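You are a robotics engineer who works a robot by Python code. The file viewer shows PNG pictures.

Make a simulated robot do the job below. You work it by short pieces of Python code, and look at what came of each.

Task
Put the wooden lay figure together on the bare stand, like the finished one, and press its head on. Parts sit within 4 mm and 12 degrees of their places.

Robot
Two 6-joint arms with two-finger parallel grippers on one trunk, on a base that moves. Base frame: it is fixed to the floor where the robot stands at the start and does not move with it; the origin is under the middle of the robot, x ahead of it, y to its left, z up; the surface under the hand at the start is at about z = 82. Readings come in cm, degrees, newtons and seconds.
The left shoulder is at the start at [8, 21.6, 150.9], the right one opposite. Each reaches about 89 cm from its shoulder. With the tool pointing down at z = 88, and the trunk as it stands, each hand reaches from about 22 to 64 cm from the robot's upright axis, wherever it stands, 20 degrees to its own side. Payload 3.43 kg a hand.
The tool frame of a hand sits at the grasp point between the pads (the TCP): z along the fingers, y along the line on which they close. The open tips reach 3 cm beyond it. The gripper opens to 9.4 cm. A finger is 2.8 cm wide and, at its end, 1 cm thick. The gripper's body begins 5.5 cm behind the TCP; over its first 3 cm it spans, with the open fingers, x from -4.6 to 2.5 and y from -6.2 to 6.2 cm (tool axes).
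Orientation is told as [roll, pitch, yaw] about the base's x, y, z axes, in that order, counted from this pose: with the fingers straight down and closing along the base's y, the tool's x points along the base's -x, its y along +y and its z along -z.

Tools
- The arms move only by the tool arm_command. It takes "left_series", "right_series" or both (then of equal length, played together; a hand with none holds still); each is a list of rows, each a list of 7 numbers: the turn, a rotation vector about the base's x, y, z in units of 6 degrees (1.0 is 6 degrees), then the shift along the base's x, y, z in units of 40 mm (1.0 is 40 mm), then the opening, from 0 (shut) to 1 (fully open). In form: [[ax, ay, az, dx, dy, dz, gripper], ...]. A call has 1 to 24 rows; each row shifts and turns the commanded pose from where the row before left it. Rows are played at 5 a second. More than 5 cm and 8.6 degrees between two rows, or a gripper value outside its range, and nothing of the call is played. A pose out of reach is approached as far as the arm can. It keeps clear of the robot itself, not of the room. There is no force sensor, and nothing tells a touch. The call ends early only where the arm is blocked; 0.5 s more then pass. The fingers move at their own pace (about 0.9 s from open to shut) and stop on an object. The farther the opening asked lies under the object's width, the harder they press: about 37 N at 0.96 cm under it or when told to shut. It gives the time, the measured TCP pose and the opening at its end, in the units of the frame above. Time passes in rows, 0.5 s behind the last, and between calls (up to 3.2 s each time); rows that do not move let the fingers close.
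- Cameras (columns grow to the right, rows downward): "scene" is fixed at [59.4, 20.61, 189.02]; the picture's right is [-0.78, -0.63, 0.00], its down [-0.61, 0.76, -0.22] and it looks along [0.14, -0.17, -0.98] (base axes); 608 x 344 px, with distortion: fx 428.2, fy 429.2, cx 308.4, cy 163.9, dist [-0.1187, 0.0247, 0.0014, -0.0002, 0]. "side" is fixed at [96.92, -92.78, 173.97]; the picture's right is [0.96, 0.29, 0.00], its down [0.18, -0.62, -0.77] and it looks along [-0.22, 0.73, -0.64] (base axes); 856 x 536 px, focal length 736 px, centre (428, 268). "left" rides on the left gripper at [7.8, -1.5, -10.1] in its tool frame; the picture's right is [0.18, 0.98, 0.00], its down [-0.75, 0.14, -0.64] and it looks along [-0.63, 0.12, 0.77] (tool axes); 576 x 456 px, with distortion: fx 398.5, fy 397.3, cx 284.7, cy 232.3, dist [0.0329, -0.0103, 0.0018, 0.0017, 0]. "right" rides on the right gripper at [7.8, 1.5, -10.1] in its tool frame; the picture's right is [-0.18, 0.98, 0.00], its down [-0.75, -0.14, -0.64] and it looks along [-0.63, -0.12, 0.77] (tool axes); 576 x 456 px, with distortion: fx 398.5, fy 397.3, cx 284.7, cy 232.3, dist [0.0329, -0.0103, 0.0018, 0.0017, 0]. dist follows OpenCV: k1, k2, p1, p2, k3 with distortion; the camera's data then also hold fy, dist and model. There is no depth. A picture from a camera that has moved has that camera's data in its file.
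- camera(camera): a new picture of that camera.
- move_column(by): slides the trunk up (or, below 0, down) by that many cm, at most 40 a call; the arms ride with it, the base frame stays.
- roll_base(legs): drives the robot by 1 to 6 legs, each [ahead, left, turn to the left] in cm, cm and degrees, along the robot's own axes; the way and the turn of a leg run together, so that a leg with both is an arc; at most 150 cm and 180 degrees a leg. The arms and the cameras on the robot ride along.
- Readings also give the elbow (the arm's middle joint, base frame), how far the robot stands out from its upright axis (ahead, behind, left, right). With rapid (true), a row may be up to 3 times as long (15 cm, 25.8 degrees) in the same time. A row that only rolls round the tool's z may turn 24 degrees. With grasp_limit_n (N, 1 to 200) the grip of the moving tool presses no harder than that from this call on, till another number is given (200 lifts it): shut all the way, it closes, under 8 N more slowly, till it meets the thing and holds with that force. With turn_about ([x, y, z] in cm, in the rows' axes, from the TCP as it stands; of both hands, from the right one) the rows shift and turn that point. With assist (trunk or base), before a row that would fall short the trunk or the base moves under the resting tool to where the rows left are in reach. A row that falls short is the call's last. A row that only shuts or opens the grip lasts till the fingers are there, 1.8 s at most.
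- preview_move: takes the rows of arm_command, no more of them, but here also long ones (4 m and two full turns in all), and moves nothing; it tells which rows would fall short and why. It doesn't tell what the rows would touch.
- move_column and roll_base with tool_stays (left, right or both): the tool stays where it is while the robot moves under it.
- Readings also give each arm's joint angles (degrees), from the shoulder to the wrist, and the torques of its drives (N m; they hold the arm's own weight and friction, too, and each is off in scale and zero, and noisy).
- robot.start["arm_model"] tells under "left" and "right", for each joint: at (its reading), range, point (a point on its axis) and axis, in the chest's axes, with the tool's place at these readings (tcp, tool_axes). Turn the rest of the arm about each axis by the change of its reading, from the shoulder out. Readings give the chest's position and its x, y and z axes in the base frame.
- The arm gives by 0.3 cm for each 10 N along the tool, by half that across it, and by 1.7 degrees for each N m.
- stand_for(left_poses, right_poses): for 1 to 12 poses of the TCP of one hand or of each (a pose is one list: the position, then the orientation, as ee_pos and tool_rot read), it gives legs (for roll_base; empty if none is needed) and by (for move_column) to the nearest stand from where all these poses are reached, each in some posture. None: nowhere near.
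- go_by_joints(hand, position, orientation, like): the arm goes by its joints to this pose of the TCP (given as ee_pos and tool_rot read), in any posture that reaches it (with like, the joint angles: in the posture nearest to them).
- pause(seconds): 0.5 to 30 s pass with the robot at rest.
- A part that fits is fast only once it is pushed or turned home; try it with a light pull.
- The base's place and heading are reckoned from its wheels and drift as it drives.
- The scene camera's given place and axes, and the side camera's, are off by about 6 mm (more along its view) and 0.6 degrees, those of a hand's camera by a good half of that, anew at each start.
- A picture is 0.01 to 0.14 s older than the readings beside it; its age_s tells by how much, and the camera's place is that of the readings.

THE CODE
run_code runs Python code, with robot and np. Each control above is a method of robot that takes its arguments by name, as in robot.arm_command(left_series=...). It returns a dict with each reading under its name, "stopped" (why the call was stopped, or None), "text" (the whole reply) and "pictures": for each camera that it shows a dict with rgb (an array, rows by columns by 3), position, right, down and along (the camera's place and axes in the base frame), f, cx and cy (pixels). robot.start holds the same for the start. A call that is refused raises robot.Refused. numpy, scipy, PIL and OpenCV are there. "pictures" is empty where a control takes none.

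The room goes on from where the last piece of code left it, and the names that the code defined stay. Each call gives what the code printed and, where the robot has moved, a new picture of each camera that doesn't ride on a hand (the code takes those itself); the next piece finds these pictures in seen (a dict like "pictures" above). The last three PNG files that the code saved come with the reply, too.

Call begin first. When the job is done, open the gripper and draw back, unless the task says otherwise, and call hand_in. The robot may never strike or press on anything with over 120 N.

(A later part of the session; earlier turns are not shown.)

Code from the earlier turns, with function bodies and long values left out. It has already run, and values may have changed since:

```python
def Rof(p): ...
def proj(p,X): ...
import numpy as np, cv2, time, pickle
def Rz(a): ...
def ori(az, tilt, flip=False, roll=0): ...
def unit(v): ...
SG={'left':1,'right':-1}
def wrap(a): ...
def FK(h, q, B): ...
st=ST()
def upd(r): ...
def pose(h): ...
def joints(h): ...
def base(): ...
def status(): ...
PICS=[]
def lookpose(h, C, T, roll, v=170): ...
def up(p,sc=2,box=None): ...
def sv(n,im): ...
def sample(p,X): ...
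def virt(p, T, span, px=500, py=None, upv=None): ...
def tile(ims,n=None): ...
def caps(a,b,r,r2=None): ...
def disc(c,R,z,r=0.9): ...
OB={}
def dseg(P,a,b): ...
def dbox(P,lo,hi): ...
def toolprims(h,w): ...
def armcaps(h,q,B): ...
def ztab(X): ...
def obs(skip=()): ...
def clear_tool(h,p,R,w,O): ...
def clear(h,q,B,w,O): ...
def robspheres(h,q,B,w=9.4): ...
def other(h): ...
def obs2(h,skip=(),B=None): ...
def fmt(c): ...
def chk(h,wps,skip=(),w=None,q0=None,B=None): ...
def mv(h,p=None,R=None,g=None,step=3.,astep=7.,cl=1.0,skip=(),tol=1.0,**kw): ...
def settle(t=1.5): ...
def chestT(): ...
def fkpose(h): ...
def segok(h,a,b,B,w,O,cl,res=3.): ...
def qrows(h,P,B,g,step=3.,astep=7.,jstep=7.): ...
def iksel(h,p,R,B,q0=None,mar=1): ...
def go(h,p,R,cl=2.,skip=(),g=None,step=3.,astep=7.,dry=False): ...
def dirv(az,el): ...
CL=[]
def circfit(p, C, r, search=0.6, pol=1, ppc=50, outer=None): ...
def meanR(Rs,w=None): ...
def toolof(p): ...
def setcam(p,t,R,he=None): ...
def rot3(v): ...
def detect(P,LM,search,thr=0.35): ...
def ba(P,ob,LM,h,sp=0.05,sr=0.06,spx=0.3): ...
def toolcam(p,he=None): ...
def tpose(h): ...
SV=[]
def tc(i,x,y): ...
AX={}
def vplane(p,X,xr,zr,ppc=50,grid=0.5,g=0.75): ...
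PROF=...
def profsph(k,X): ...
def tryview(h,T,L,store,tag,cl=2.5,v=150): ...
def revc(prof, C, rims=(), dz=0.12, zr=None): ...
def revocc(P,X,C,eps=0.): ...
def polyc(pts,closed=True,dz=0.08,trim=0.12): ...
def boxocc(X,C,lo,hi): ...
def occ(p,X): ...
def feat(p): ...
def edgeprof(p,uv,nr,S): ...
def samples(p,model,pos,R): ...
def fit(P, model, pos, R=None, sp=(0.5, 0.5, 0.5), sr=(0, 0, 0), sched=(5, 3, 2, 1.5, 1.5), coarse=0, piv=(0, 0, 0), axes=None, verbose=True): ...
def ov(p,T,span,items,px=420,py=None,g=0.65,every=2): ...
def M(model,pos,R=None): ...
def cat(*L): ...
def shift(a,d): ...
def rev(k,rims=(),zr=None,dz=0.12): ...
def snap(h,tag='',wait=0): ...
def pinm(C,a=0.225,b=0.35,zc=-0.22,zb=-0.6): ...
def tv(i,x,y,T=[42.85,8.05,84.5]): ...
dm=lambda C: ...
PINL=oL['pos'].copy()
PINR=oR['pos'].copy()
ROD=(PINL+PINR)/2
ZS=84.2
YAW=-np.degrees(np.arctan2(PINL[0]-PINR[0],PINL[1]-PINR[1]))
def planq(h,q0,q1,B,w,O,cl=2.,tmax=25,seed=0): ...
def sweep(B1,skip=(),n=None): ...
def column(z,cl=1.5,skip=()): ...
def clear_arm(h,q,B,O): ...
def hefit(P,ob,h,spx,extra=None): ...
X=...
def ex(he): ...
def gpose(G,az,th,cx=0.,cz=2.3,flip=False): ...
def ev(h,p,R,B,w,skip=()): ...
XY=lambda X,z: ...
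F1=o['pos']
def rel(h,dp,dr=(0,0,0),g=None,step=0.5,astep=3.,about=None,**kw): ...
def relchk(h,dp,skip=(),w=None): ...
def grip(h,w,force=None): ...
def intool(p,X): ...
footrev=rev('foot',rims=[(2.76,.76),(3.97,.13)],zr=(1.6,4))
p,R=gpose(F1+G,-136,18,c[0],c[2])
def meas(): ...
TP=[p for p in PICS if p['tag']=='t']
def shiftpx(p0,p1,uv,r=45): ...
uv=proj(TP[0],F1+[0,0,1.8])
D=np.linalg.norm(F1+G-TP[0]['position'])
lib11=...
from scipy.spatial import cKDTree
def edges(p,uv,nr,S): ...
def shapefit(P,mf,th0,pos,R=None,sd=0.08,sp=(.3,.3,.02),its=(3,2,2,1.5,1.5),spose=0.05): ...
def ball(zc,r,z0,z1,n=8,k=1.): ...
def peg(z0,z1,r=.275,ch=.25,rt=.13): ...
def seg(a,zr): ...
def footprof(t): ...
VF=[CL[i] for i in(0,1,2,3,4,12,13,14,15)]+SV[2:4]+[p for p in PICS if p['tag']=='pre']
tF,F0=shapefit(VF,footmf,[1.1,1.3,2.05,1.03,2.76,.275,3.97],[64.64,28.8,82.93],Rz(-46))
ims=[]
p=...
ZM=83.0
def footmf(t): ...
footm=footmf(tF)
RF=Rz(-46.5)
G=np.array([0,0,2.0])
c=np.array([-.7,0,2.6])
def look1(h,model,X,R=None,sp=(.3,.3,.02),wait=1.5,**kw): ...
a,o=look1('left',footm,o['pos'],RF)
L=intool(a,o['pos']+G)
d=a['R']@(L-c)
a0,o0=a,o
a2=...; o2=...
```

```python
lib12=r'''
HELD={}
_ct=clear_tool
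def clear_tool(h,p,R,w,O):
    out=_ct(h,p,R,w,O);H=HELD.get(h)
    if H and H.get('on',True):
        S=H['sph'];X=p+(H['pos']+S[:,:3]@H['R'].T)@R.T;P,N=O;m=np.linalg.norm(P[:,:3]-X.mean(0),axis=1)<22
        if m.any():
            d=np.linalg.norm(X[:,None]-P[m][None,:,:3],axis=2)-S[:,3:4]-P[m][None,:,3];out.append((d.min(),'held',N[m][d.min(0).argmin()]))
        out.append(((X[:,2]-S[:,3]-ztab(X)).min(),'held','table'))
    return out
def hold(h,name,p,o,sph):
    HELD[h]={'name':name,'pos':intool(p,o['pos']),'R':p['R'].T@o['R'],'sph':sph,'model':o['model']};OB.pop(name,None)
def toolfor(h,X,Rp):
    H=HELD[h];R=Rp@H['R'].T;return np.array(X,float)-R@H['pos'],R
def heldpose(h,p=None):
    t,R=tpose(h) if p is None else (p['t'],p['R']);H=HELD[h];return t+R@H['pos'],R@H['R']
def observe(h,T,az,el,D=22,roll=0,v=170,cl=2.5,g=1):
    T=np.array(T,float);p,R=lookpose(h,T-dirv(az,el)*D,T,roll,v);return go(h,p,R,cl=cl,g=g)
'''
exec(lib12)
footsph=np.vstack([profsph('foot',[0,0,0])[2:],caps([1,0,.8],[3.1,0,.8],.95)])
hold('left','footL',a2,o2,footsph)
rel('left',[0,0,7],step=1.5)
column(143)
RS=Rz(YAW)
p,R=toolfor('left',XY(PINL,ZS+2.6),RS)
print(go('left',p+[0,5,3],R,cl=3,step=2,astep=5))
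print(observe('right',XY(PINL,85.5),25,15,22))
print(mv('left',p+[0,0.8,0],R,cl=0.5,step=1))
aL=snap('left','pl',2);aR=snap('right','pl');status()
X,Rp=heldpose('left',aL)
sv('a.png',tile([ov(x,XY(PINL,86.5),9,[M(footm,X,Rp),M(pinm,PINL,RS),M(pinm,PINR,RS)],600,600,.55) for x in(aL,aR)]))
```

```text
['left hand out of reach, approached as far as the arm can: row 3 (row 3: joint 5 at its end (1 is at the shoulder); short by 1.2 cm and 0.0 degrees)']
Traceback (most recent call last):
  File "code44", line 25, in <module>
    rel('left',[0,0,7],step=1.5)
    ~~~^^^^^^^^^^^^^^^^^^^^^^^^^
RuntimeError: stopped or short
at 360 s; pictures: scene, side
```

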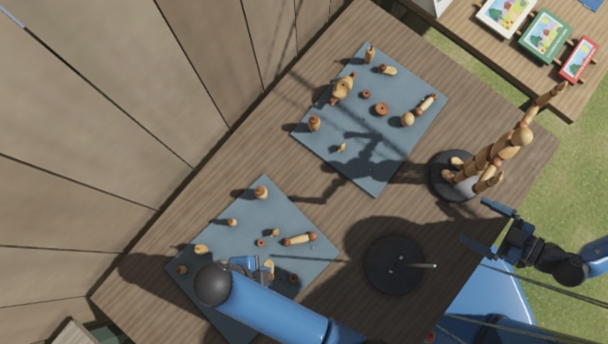

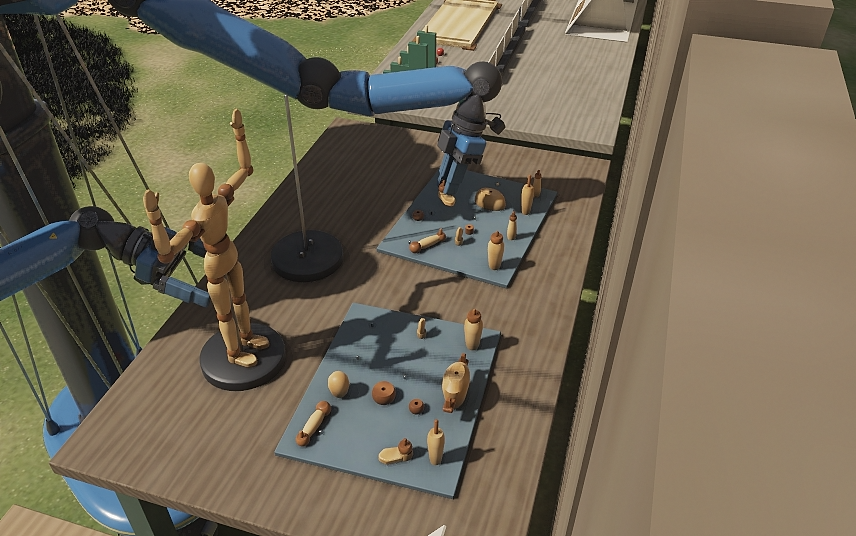

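```python
column(144)
RS=Rz(YAW)
p,R=toolfor('left',XY(PINL,ZS+2.4),RS)
print(go('left',p+[0,5,1],R,cl=3,step=2,astep=5))
print(observe('right',XY(PINL,85.5),25,15,22))
print(mv('left',p+[0,0.8,0],R,cl=0.5,step=1))
aL=snap('left','pl',2);aR=snap('right','pl');status()
X,Rp=heldpose('left',aL)
sv('a.png',tile([ov(x,XY(PINL,86.5),9,[M(footm,X,Rp),M(pinm,PINL,RS),M(pinm,PINR,RS)],600,600,.55) for x in(aL,aR)]))
```

```text
(array([-0.123,  0.067,  0.043]), array([0.101, 0.144, 0.119]))
(array([-0.064,  0.099, -0.041]), array([-0.196, -0.124,  0.004]))
(array([ 0.177, -0.163,  0.053]), array([-0.201, -0.044, -0.019]))
left [43.04 12.28 90.97] [ -0.2 -18.2 -90.5] w 1.93 q [  -4.5   -0.5    0.   102.7   18.5 -100.5  -82.3]
right [35.06  6.53 89.43] [-10.5 -43.2  39.7] w 9.38 q [-57.3 -14.6   0.  105.2 -27.4 -54.6  30.5]
base [ -0.04  -0.02   0.   143.57] [0.05, -0.3, -0.0] t 372.7
at 373 s; pictures: scene, side, a.png
```

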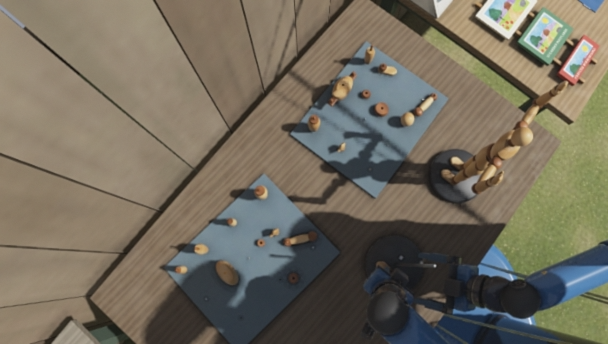

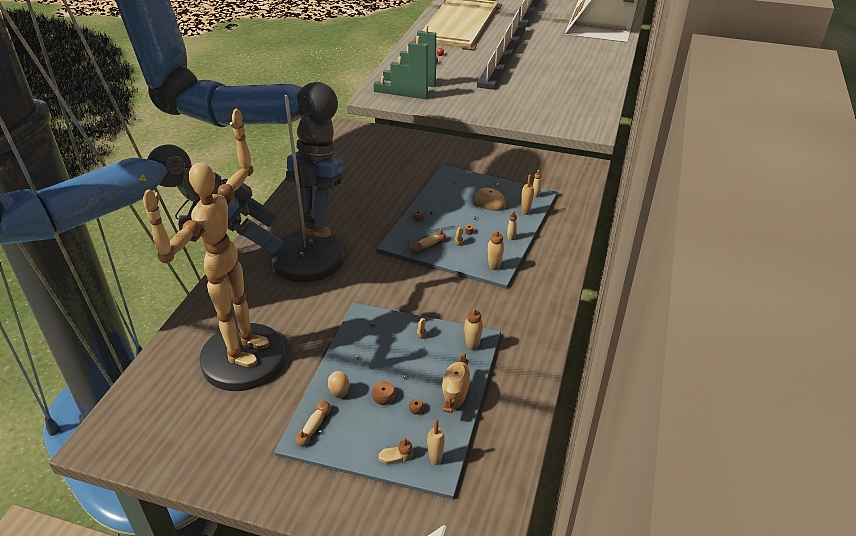

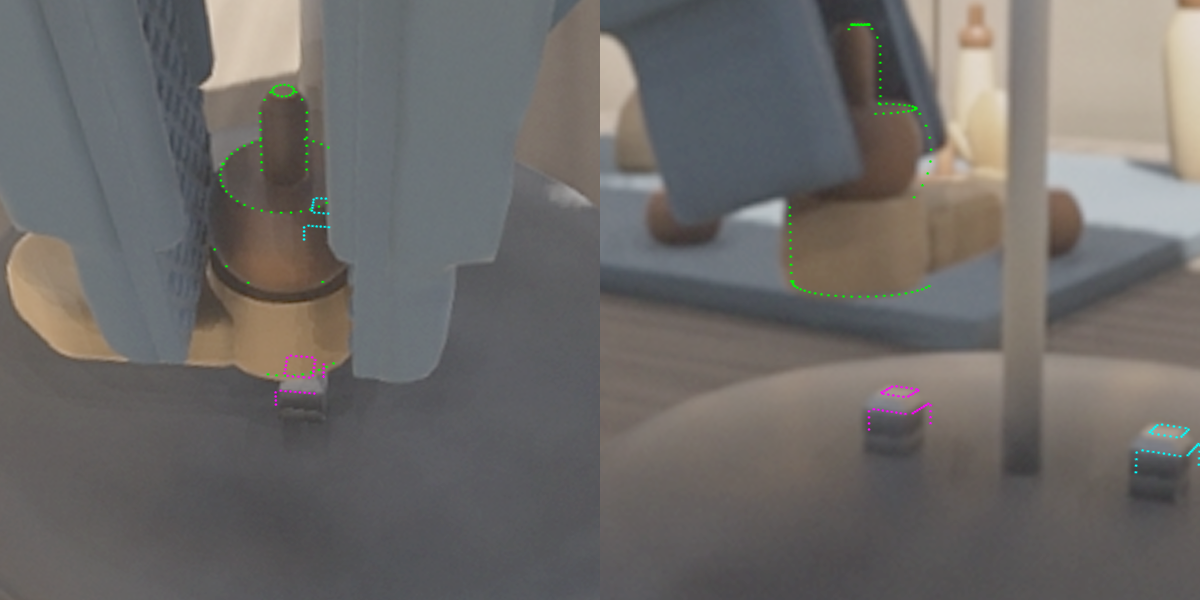

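```python
lib13=r'''
def combo(items,O):
    def m(C):
        L=[]
        for it in items:
            X,T=it['model']((C+O-it['pos'])@it['R'])
            if len(X): L.append((it['pos']-O+X@it['R'].T,T@it['R'].T))
        return cat(*L)
    return m
def register(p,items,sp=(.15,.15,0),coarse=4,verbose=True):
    O=np.array(items[0]['pos'],float);d=unit(O-p['position']);rt=unit(np.cross(d,[0,0,1.]));A=np.array([rt,np.cross(d,rt),d]).T
    o=fit(p,combo(items,O),O,sp=sp,axes=A,sched=(2.5,2,1.5,1.5),coarse=coarse,verbose=False)
    if verbose: print('  reg',p['cam'],o['x'][:3],'sd',o['sd'][:3],'inl %.2f n %d'%(o['inl'],o['n']))
    p['position']=p['position']-(o['pos']-O);p['reg']=o['pos']-O;return o
def rodseg(z0,z1,r=.275): return M(rev([(0,r),(z1-z0,r)],dz=0.25),XY(ROD,z0))
def tiltof(R): return np.degrees([-R[1,2],R[0,2]])
def measure(h,statics,prof=None,obs_=True,sr=(1.5,1.5,0),piv=None,wait=1.5,sp=(.12,.12,.08),extra=(),ownreg=True):
    H=HELD[h];P=[snap(h,'pl',wait)]+([snap(other(h),'pl')] if obs_ else []);X,Rp=heldpose(h,P[0])
    for p in P:
        p['occl']=list(extra)+([(prof,X)] if prof is not None else [])
        if p is not P[0] or ownreg:
            try: register(p,statics)
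            except RuntimeError as e: print('  no reg',p['cam'])
        p['occl']=list(extra)
    X=X-P[0].get('reg',0)
    o=fit(P,H['model'],X,Rp,sp=sp,sr=sr,sched=(4,3,2,1.5,1.5),piv=H.get('piv',(0,0,0)) if piv is None else piv)
    return P,o
def show(P,T,span,items,px=520,py=None,name='a.png',g=.55): sv(name,tile([ov(p,T,span,items,px,py,g) for p in P]))
'''
exec(lib13)
HELD['left']['piv']=(0,0,2.0)
STAT=[M(pinm,PINL,RS),M(pinm,PINR,RS),rodseg(84.4,90)]
tgt=XY(PINL,ZS)
P,o=measure('left',STAT,PROF['foot'])
print(o['pos']-tgt,tiltof(o['R']))
d=tgt+[0,0,1.25]-o['pos'];print(relchk('left',d))
rel('left',d)
P,o=measure('left',STAT,PROF['foot'])
print(o['pos']-tgt,tiltof(o['R']))
show(P,tgt+[0,0,2.2],7,[o]+STAT,600)
```

```text
reg left [ 0.055 -0.004  0.   ] sd [0.019 0.018 0.   ] inl 0.94 n 18
  reg right [-0.098  0.008  0.   ] sd [0.01  0.011 0.   ] inl 0.79 n 132
  fit [43.047 10.825 86.661] dx [ 0.005  0.03   0.006  0.424 -0.405] sd [0.017 0.018 0.012 0.636 0.768] inl 0.72 n 168
[0.21  0.747 2.461] [ 0.177 -0.447]
0.6 box/rod
  reg left [ 0.081 -0.     0.   ] sd [0.016 0.149 0.   ] inl 0.55 n 20
  reg right [-0.101  0.011  0.   ] sd [0.009 0.011 0.   ] inl 0.88 n 128
  fit [42.813 10.077 85.514] dx [-0.002  0.025  0.018 -0.595 -0.37 ] sd [0.017 0.017 0.011 0.683 0.764] inl 0.60 n 167
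[-0.023 -0.002  1.314] [-0.796 -0.439]
at 377 s; pictures: scene, side, a.png
```

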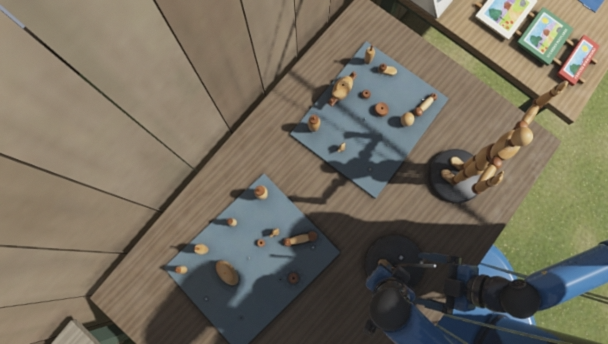

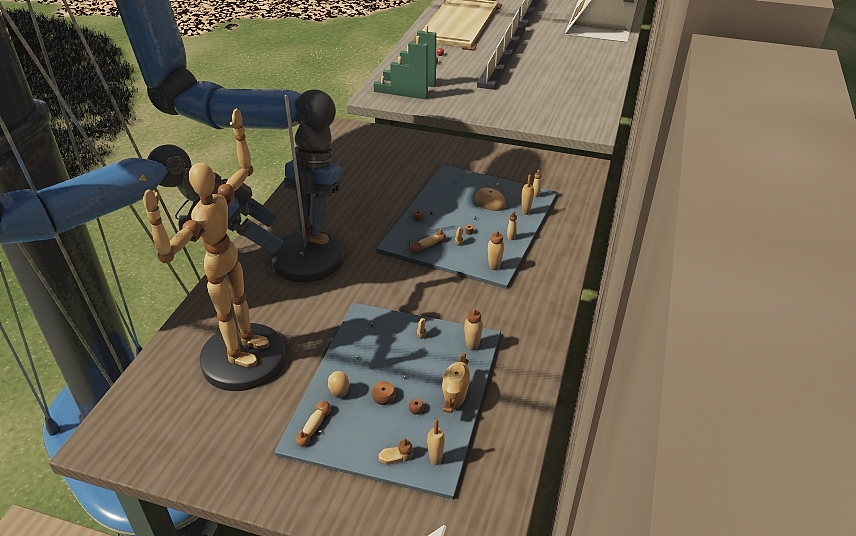

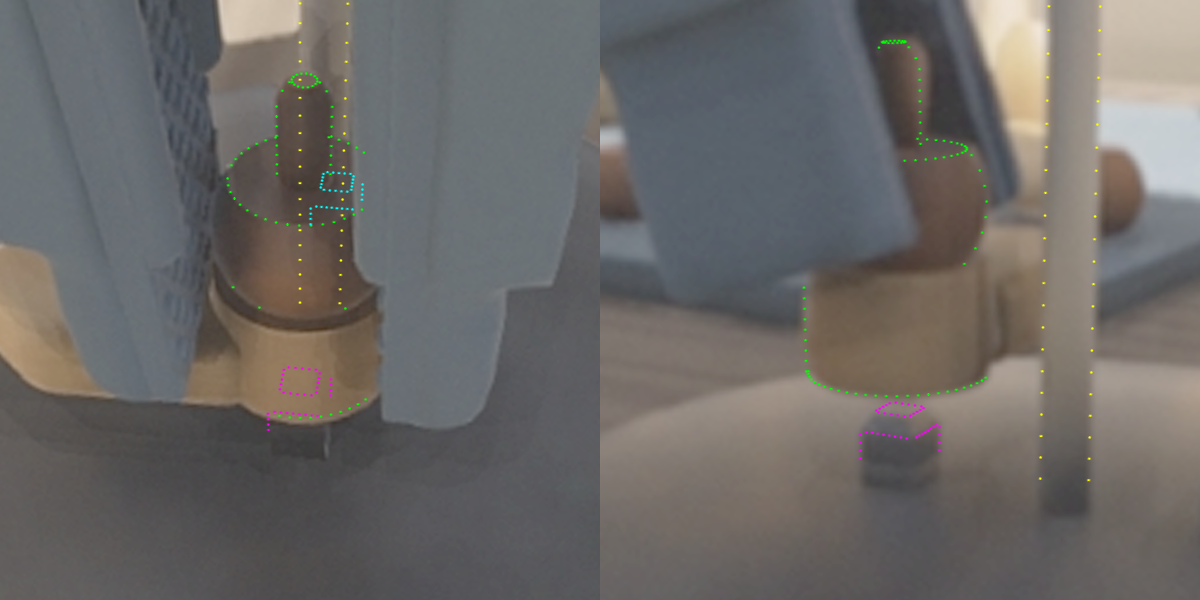

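```python
ims=[]
for dz in (0.75,0.52):
    rel('left',[0,0,-dz],step=0.2)
    P,o=measure('left',STAT,PROF['foot'],ownreg=False)
    print(o['pos']-tgt,tiltof(o['R']),'tool',P[0]['t'],'intool',intool(P[0],o['pos'])-HELD['left']['pos'],st.r['left_joint torques'])
    ims+=[ov(p,tgt+[0,0,1.8],7,[o],500,400,.55) for p in P]
    if dz==.75 and o['pos'][2]-ZS>0.72: break
sv('a.png',tile(ims,2))
```

```text
reg right [-0.119  0.021  0.   ] sd [0.01  0.014 0.   ] inl 0.80 n 88
  fit [42.739  9.966 84.812] dx [ 0.     0.005  0.02  -0.294 -0.584] sd [0.017 0.016 0.011 0.601 0.731] inl 0.66 n 166
[-0.098 -0.112  0.612] [-0.519 -0.965] tool [42.726 11.523 89.102] intool [-0.011  0.021 -0.018] [-0.22, 6.4, 0.07, 6.83, 0.41, -0.35, 0.11]
  reg right [-0.108  0.011  0.   ] sd [0.01  0.014 0.   ] inl 0.81 n 88
  fit [42.788 10.034 84.267] dx [-0.026  0.055  0.052  1.161  0.061] sd [0.017 0.018 0.013 0.665 0.701] inl 0.64 n 161
[-0.048 -0.044  0.067] [ 0.86  -0.149] tool [42.838 11.496 88.524] intool [ 0.074 -0.029 -0.079] [0.49, 7.81, 0.02, 7.58, -0.04, 0.18, 0.11]
at 382 s; pictures: scene, side, a.png
```

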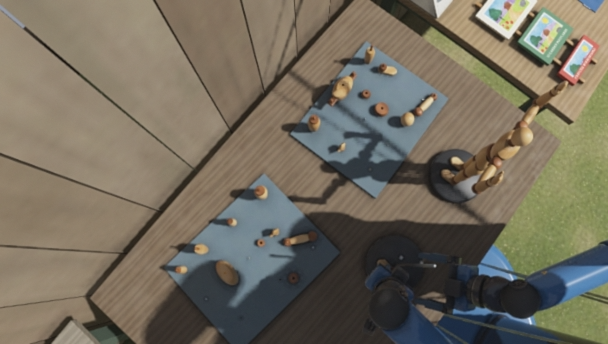

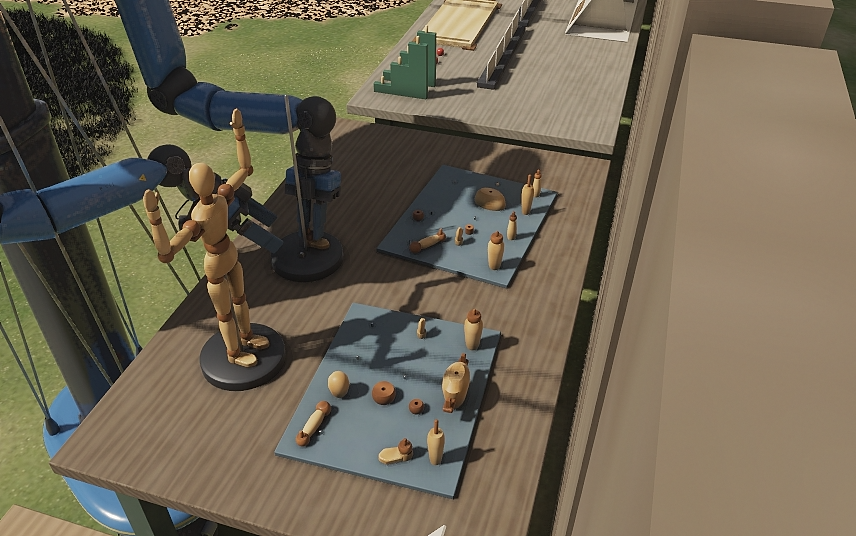

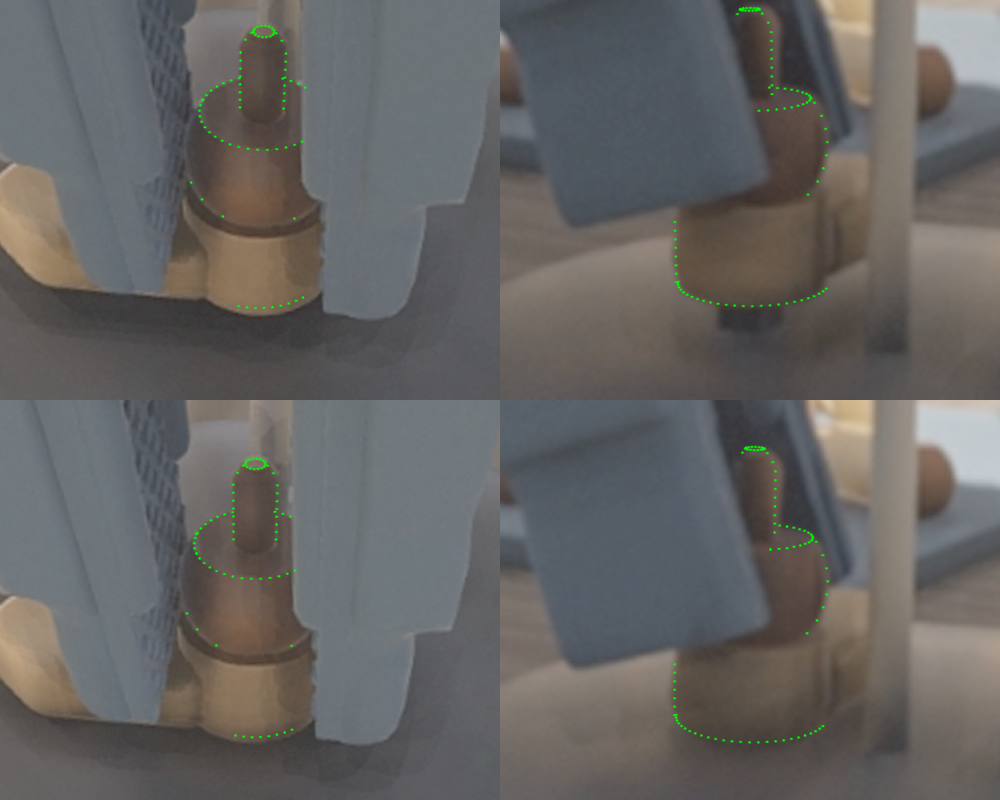

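```python
rel('left',[0,0,-0.18],step=0.2)
P,o=measure('left',STAT,PROF['foot'],ownreg=False);print(o['pos']-tgt)
print(grip('left',3.0));HELD.pop('left')
rel('left',[0,1.0,1.6],step=0.4);rel('left',[0,3,1.5],g=0.6,step=1)
P=[snap('left','chk',1.5),snap('right','chk')]
for p in P: register(p,STAT[1:] if p['cam']=='right' else [rodseg(88,93)])
o=fit(P,footm,tgt,RS,sp=(.15,.15,.15),sr=(2,2,0));print(o['pos']-tgt,tiltof(o['R']))
show(P,tgt+[.8,0,1.8],8,[o],560,420)
```

```text
reg right [-0.105  0.009  0.   ] sd [0.011 0.014 0.   ] inl 0.82 n 88
  fit [42.777  9.998 84.15 ] dx [-0.008 -0.015 -0.005  0.375 -0.007] sd [0.017 0.018 0.013 0.644 0.739] inl 0.61 n 163
[-0.059 -0.08  -0.05 ]
3.05
  reg left [0.084 0.004 0.   ] sd [0.019 0.15  0.   ] inl 0.79 n 19
  reg right [-0.105  0.017  0.   ] sd [0.011 0.014 0.   ] inl 0.81 n 88
  fit [42.796 10.078 84.195] dx [-0.041 -0.    -0.005  0.507  0.074] sd [0.019 0.024 0.01  0.506 0.452] inl 0.67 n 242
[-0.041 -0.    -0.005] [0.507 0.074]
at 390 s; pictures: scene, side, a.png
```

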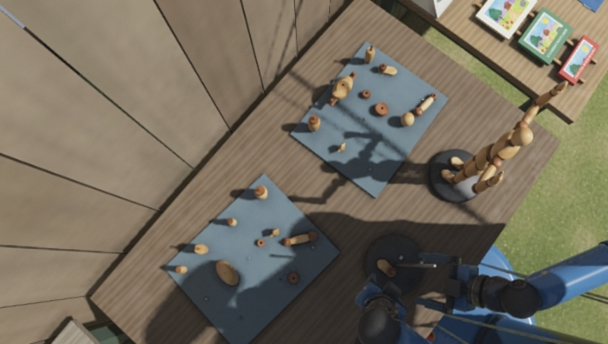

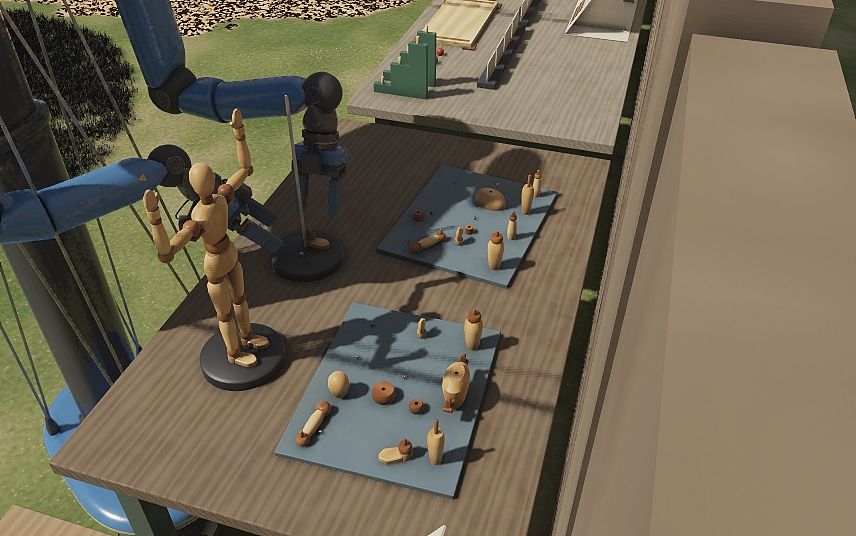

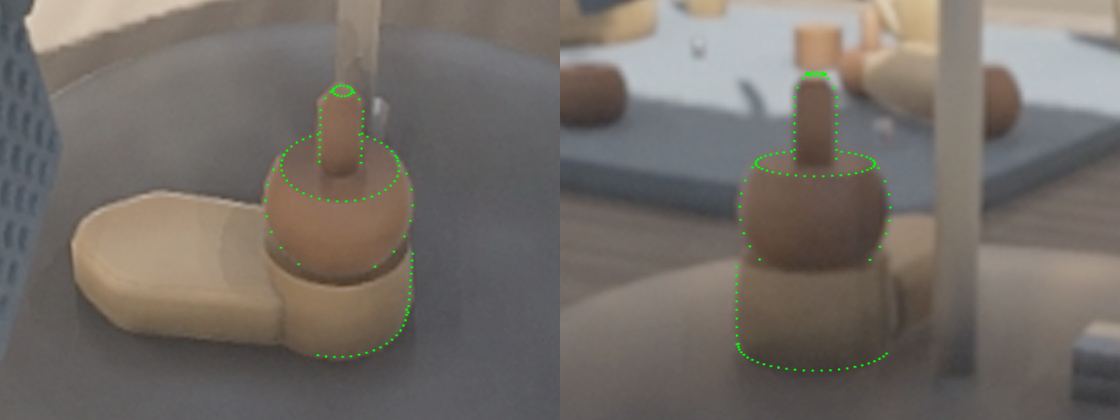

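```python
def placed(name,k,X,sph=None,R=None):
    S=profsph(k,[0,0,0]) if sph is None else sph.copy();S[:,:3]=X+S[:,:3]@(np.eye(3) if R is None else R).T;OB[name]=S
FOOTL=XY(o['pos'],ZS);placed('footL','foot',FOOTL,footsph,RS)
def column(z,cl=1.5,skip=(),stay=None):
    B=base();z=min(z,150.8);O=obs(skip);res=[]
    if abs(z-B[3])<0.3: return
    for h in SG:
        p,R=pose(h);w=st.r[h+'_gripper_width']
        for zz in np.linspace(B[3],z,int(abs(z-B[3])/1.5)+2):
            B1=np.array([B[0],B[1],B[2],zz]);q=joints(h)
            if stay in(h,'both'):
                q=iksel(h,p,R,B1,mar=1)
                if q is None: raise RuntimeError('no ik for staying '+h)
                c=min(clear_arm(h,q,B1,O))
            else: c=min(x for x in clear_tool(h,*FK(h,q,B1)[:2],w,O)+clear_arm(h,q,B1,O) if x[2]!='column')
            res.append(c+(h,))
    c=min(res)
    if c[0]<cl: raise RuntimeError('column clearance %s'%(c,))
    return upd(robot.move_column(by=float(z-B[3]),**({'tool_stays':stay} if stay else {})))
print(go('left',[58,33,106],ori(0,45),g=0.6))
column(133,stay='right')
X=XY(AX['shinL'],ZM);VS=[]
for az,th,back,dz in ((-25,40,6,1),(15,40,6,1),(0,45,4,0.5)):
    p,R=gpose(X+[0,0,4.3],az,th,0,2.0);print(go('left',p-R[:,2]*back+[0,0,dz-1.5],R,cl=1.5,g=0.6));VS.append(snap('left','shin',1.5))
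ZSH=[0,.3,1,2.5,4,5,5.8]
def shinprof(t): return list(zip(ZSH,t[:7]))+[(t[8],t[7])]+peg(t[8],t[9],t[10])
def shinmf(t):
    P=shinprof(t);return lambda C: revc(P,C,[(0,t[0]),(t[8],t[7]),(t[9],.13)],0.15)
tS,X=shapefit(VS+[SV[0],SV[4]],shinmf,[.78,.85,.92,1.06,1.19,1.23,1.16,.97,6.55,9.3,.285],X)
shinm=shinmf(tS);PROF['shin']=shinprof(tS);XS=X
ims=[]
for p in VS:
    o=fit(p,shinm,X,sp=(.2,.2,0),axes=Rof(p).T,sched=(3,2,1.5));ims.append(ov(p,X+[0,0,4.6],6,[o],360,660))
sv('a.png',tile(ims))
```

```text
(array([ 0.03, -0.09, -0.08]), array([-0.284,  0.2  , -0.082]))
(array([ 0.003,  0.13 , -0.178]), array([0.042, 0.091, 0.2  ]))
(array([ 0.139, -0.076,  0.112]), array([ 0.421, -0.095,  0.122]))
(array([ 0.115,  0.203, -0.353]), array([-0.354, -0.   , -0.354]))
shape [0.79  0.847 0.941 1.054 1.191 1.236 1.187 0.952 6.614 9.261 0.289] pos [81.289 34.246 83.007] inl 0.89
  fit [81.28  34.209 83.022] dx [-0.039  0.011] sd [0.005 0.01 ] inl 0.90 n 194
  fit [81.294 34.252 83.046] dx [-0.001  0.04 ] sd [0.005 0.009] inl 0.90 n 194
  fit [81.295 34.222 83.045] dx [-0.03   0.034] sd [0.005 0.009] inl 0.85 n 189
at 406 s; pictures: scene, side, a.png
```

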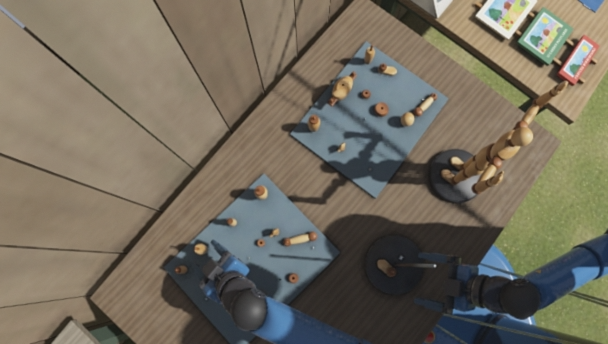

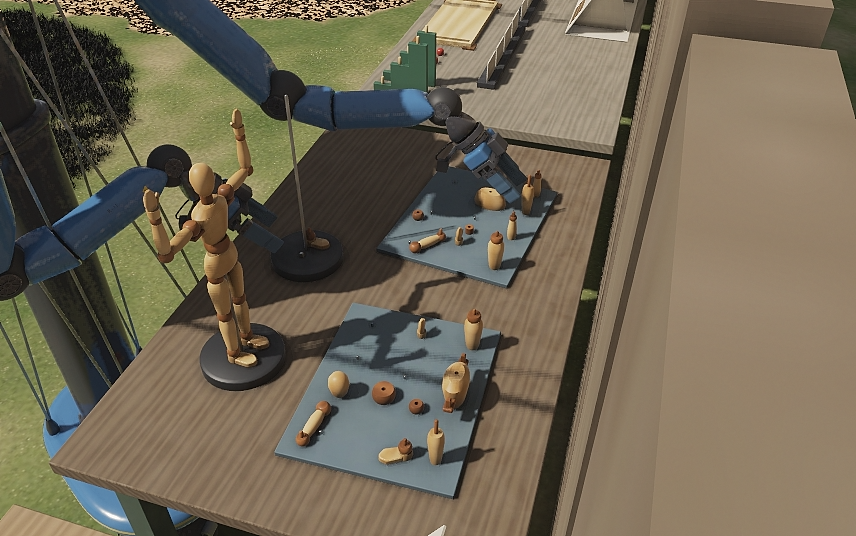

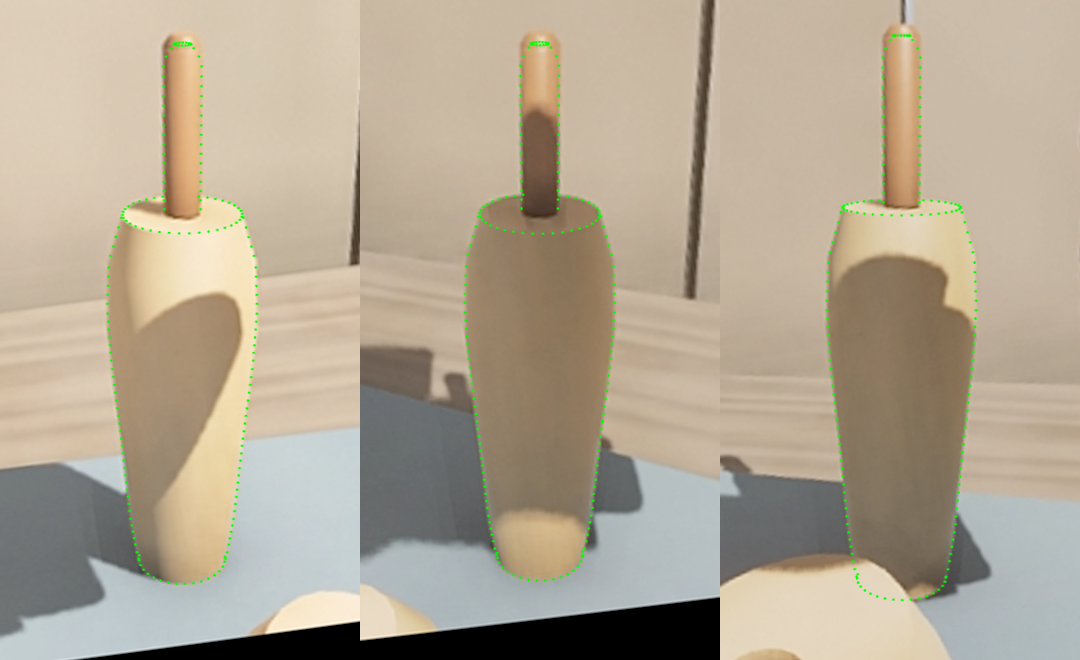

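```python
lib14=r'''
def pick(h,name,model,X,Rp,zg,az,th,c,wopen,wpre,sph,force=25,lift=1.6,back=3.,flip=False,Gl=None,span=8,sp=(.08,.08,.02),skip=(),cl=.25,vert=False,Rt=None):
    Gl=np.array([0,0,zg],float) if Gl is None else np.array(Gl,float);c=np.array(c,float);G=Rp@Gl;X=np.array(X,float)
    R=ori(az,th,flip) if Rt is None else Rt;p=X+G-R@c;u=np.array([0,0,1.]) if vert else -R[:,2];sk=[name]+list(skip)
    q=iksel(h,p,R,base());assert q is not None,'no ik at grasp'
    cc=clear(h,q,base(),wopen,obs2(h,sk));print('grasp clearance',fmt(cc))
    if cc[0]<cl-0.2: raise RuntimeError('grasp clearance')
    go(h,p+u*back,R,cl=1.5,g=wopen/9.4)
    for b_ in (0.6,0,None,None):
        a,o=look1(h,model,X,Rp,sp=sp,verbose=False);L=intool(a,o['pos']+G);d=a['R']@(L-c);print('  L-c',L-c,'inl %.2f'%o['inl'],o['pos']-X)
        if b_ is None:
            if abs(L[1]-c[1])<0.05 and np.linalg.norm(d)<0.2: break
            rel(h,u*0.3);rel(h,d-u*0.3);continue
        res,_=chk(h,[(pose(h)[0]+d+u*b_,pose(h)[1])],sk)
        if res[0] is None or res[0][0]<cl-0.3: raise RuntimeError('approach '+str(res))
        rel(h,d+u*b_,step=0.6)
    else:
        a,o=look1(h,model,X,Rp,sp=sp,verbose=False);L=intool(a,o['pos']+G);print('  L-c',L-c)
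        if abs(L[1]-c[1])>0.1: raise RuntimeError('not centred')
    a0,o0=a,o
    if wpre<wopen-.3: grip(h,wpre)
    w=grip(h,0,force)
    a1=snap(h,'held',0.5);o1=fit(a1,model,a1['t']+a1['R']@intool(a0,o0['pos']),Rp,sp=(.06,.06,.02),sr=(1,1,0),piv=Gl,verbose=False)
    print('  closed w',w,'in tool',intool(a1,o1['pos']+o1['R']@Gl),'tilt',tiltof(o1['R']),'inl %.2f'%o1['inl'])
    rel(h,[0,0,lift],step=0.25)
    a2=snap(h,'held',1.5);o2=fit(a2,model,a2['t']+a2['R']@intool(a1,o1['pos']),a2['R']@a1['R'].T@o1['R'],sp=(.1,.1,0),sr=(0,0,1.5),axes=Rof(a2).T,piv=Gl,verbose=False)
    print('  lifted w',a2['w'],'in tool',intool(a2,o2['pos']+o2['R']@Gl),'tilt',tiltof(o2['R']),'inl %.2f'%o2['inl'])
    hold(h,name,a2,o2,sph);HELD[h]['piv']=Gl
    sv('a.png',tile([ov(x,y['pos']+G*0.8,span,[y],380,420) for x,y in((a0,o0),(a1,o1),(a2,o2))]))
    return a2,o2
'''
exec(lib14)
tS[9]=9.42;shinm=shinmf(tS);PROF['shin']=shinprof(tS)
pick('left','shinL',shinm,XY(XS,ZM),np.eye(3),4.5,0,45,[0,0,2.0],4.6,3.2,profsph('shin',[0,0,0]),span=10);
```

```text
grasp clearance 2.7 fin+/foreA
  L-c [-0.182 -0.069  3.131] inl 0.76 [ 0.124 -0.028  0.004]
  L-c [0.031 0.016 0.499] inl 0.75 [ 0.012 -0.023  0.003]
  L-c [0.018 0.043 0.027] inl 0.72 [ 0.035 -0.045  0.005]
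  closed w 2.31 in tool [-0.018 -0.004  2.059] tilt [ 0.63  -0.147] inl 0.78
  lifted w 2.31 in tool [-0.024 -0.006  2.055] tilt [ 0.643 -0.122] inl 0.82
at 422 s; pictures: scene, side, a.png
```

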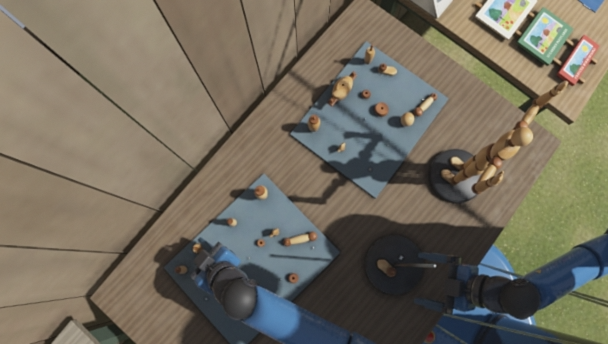

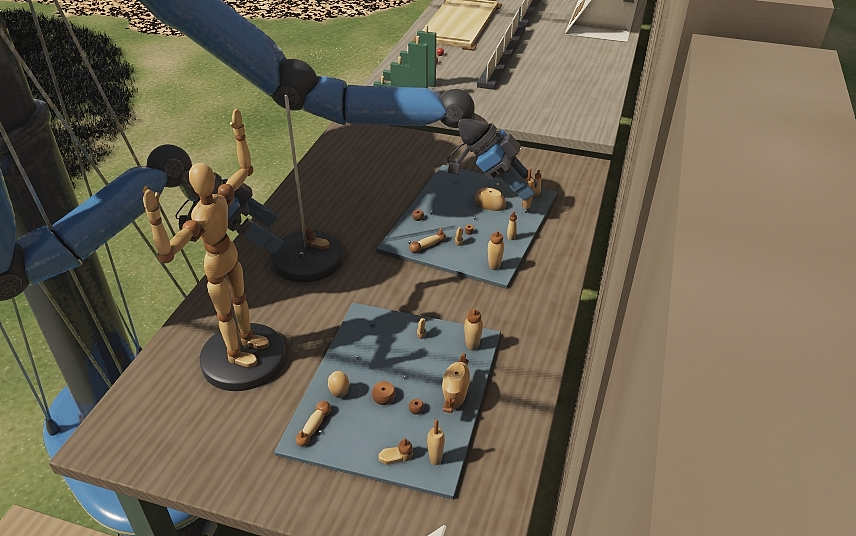

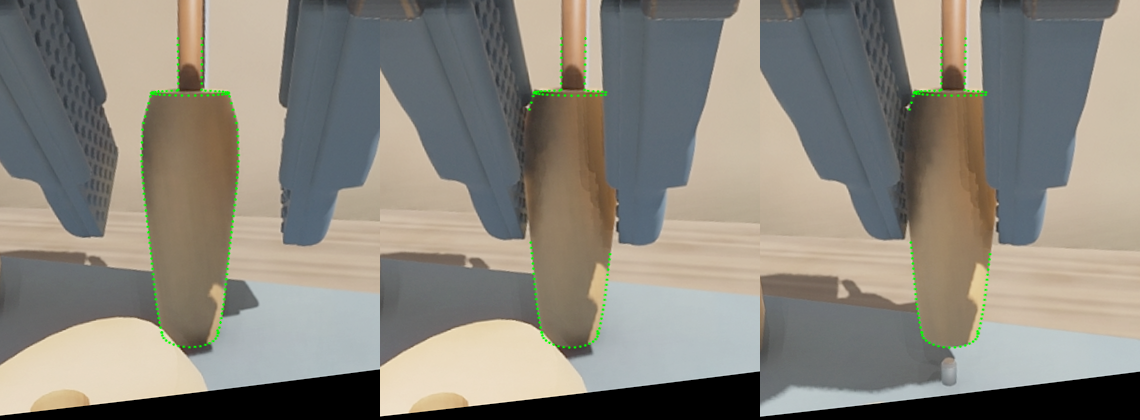

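```python
lib15=r'''
def updheld(h,P,o):
    p=P[0];HELD[h]['pos']=p['R'].T@(o['pos']+p.get('reg',0)-p['t']);HELD[h]['R']=p['R'].T@o['R']
def hover(h,tgt,stat,gaps,prof=None,skip=(),tol=0.05,ttol=0.7,yaw=None,cl=0.15,maxit=3,**kw):
    # brings the held part over tgt; gaps = heights of its base over tgt
    gaps=list(gaps);k=0
    while True:
        P,o=measure(h,stat,prof,**kw);updheld(h,P,o);e=o['pos']-tgt;t=tiltof(o['R']);ye=0 if yaw is None else wrap(np.degrees(np.arctan2(o['R'][1,0],o['R'][0,0]))-yaw)
        print('offset',e,'tilt',t,'yaw err %.1f'%ye)
        if k>=len(gaps) and ((np.hypot(*e[:2])<tol and np.abs(t).max()<ttol*1.6) or k>=len(gaps)+maxit): return P,o
        g=gaps[min(k,len(gaps)-1)];k+=1;d=np.array([0,0,g])-e
        dr=np.array([-t[0],-t[1],0]) if np.abs(t).max()>ttol else np.zeros(3)
        if abs(ye)>1.5: dr[2]=-ye
        p0,Ra=pose(h);X=heldpose(h)[0];Rn=rot3(dr);on=HELD[h].get('on',True);HELD[h]['on']=False
        res,_=chk(h,[(X+Rn@(p0-X)+d,Rn@Ra)],skip);HELD[h]['on']=on
        if res[0] is None or res[0][0]<cl: raise RuntimeError('hover clearance %s'%(res,))
        rel(h,d+[0,0,0.3] if d[2]>-0.3 else [d[0],d[1],d[2]+.3],dr,about=X if dr.any() else None,step=0.4,astep=1.);rel(h,[0,0,-.3],step=.3)
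def lower(h,tgt,stat,z0,levels,prof=None,tol=0.14,**kw):
    ims=[];z=z0
    for lv in levels:
        rel(h,[0,0,lv-z],step=0.15);z=lv
        P,o=measure(h,stat,prof,**kw);e=o['pos']-tgt;print('level',lv,'offset',e,'tilt',tiltof(o['R']),'slip',P[0]['R'].T@(o['pos']+P[0].get('reg',0)-P[0]['t'])-HELD[h]['pos'])
        if e[2]>max(lv,0)+tol: print('JAM?');return P,o,False
    return P,o,True
'''
exec(lib15)
rel('left',[-1,0,5],step=1.2)
column(146,stay='right')
tgt=XY(FOOTL,ZS+2.68);STAT=[M(footm,FOOTL,RS),rodseg(84.4,96)]
p,R=toolfor('left',tgt+[0,0,2.0],Rz(-90))
print(go('left',p+[0,5,1],R,cl=3,step=2,astep=5))
print(observe('right',XY(PINL,89),20,10,22))
print(mv('left',p+[0,0.3,0],R,cl=0.4,step=1))
P,o=hover('left',tgt,STAT,[1.5],PROF['shin'])
show(P,tgt+[0,0,2.2],7,[o]+STAT,480,720)
```

```text
(array([-0.126, -0.092,  0.058]), array([-0.256,  0.207, -0.161]))
Traceback (most recent call last):
  File "code51", line 33, in <module>
    print(observe('right',XY(PINL,89),20,10,22))
          ~~~~~~~^^^^^^^^^^^^^^^^^^^^^^^^^^^^^^
RuntimeError: goal clearance 0.6 arm/column
at 431 s; pictures: scene, side
```

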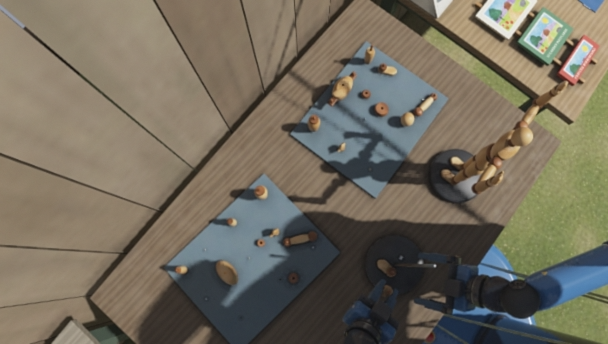

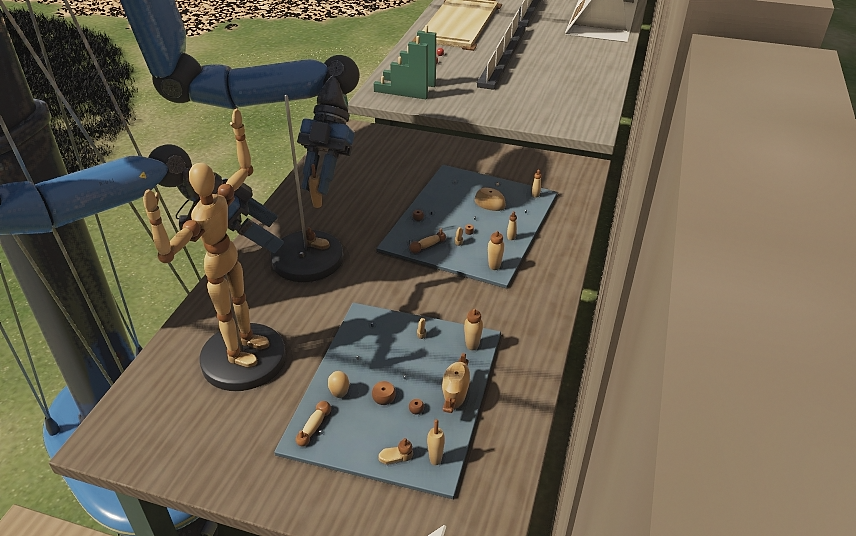

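```python
print(observe('right',XY(PINL,90),27,10,22))
print(mv('left',p+[0,0.3,0],R,cl=0.4,step=1))
P,o=hover('left',tgt,STAT,[1.5],PROF['shin'])
show(P,tgt+[0,0,3.2],8,[o]+STAT,480,760)
```

```text
(array([-0.076, -0.152,  0.076]), array([-0.037,  0.31 ,  0.173]))
Traceback (most recent call last):
  File "code52", line 3, in <module>
    print(mv('left',p+[0,0.3,0],R,cl=0.4,step=1))
          ~~^^^^^^^^^^^^^^^^^^^^^^^^^^^^^^^^^^^^
  File "code15", line 10, in mv
    if res[0][0]<cl: raise RuntimeError('clearance '+fmt(res[0]))
                     ^^^^^^^^^^^^^^^^^^^^^^^^^^^^^^^^^^^^^^^^^^^^
RuntimeError: clearance 0.1 held/footL
at 432 s; pictures: scene, side
```

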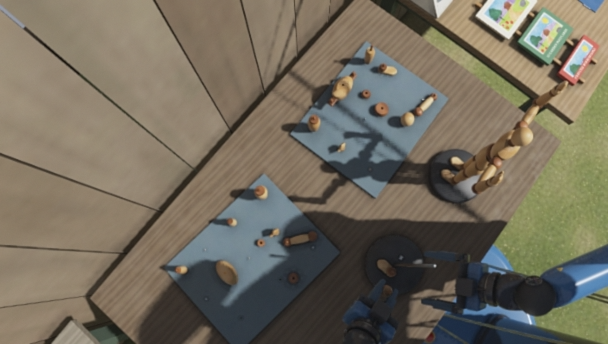

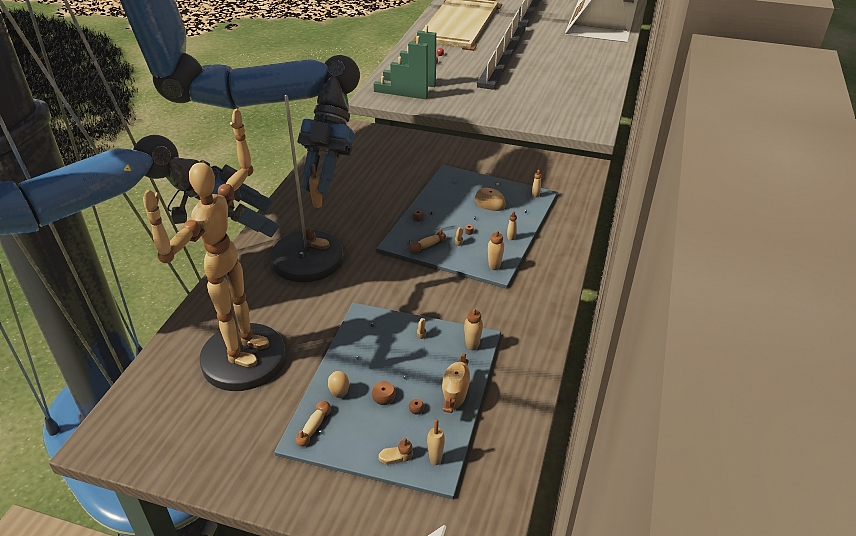

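```python
def profsph(k,X):
    P=np.array(PROF[k]);zs=np.arange(0.2,P[-1,0],0.2);r=np.interp(zs,P[:,0]+np.arange(len(P))*1e-6,P[:,1]);r=np.minimum(r,np.maximum(0.25,P[-1,0]-zs+0.15));r=np.minimum(r,zs+0.15)
    return np.column_stack([np.full(len(zs),X[0]),np.full(len(zs),X[1]),X[2]+zs,r])
HELD['left']['sph']=profsph('shin',[0,0,0])
footsph=np.vstack([profsph('foot',[0,0,0]),caps([1,0,.7],[3.3,0,.7],.8)]);placed('footL','foot',FOOTL,footsph,RS)
print(mv('left',p+[0,0.3,0],R,cl=0.3,step=1))
P,o=hover('left',tgt,STAT,[1.5],PROF['shin'])
show(P,tgt+[0,0,3.2],8,[o]+STAT,480,760)
```

```text
(array([ 0.084, -0.032, -0.142]), array([ 0.247,  0.   , -0.049]))
  reg left [-0.07   0.111  0.   ] sd [0.011 0.011 0.   ] inl 0.72 n 72
  reg right [-0.108  0.034  0.   ] sd [0.007 0.013 0.   ] inl 0.71 n 214
  fit [42.714 10.381 88.916] dx [-0.004 -0.003  0.031  1.258  0.123] sd [0.007 0.018 0.009 0.338 0.126] inl 0.80 n 182
offset [-0.082  0.303  2.036] tilt [1.391 0.095] yaw err 0.0
  reg left [-0.001 -0.025  0.   ] sd [0.01  0.011 0.   ] inl 0.70 n 67
  reg right [-0.061 -0.019  0.   ] sd [0.007 0.012 0.   ] inl 0.76 n 200
  fit [42.753 10.092 88.307] dx [ 0.001 -0.001  0.002 -0.068 -0.017] sd [0.007 0.018 0.008 0.314 0.122] inl 0.80 n 205
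offset [-0.043  0.014  1.427] tilt [-0.289  0.063] yaw err 0.0
at 438 s; pictures: scene, side, a.png
```

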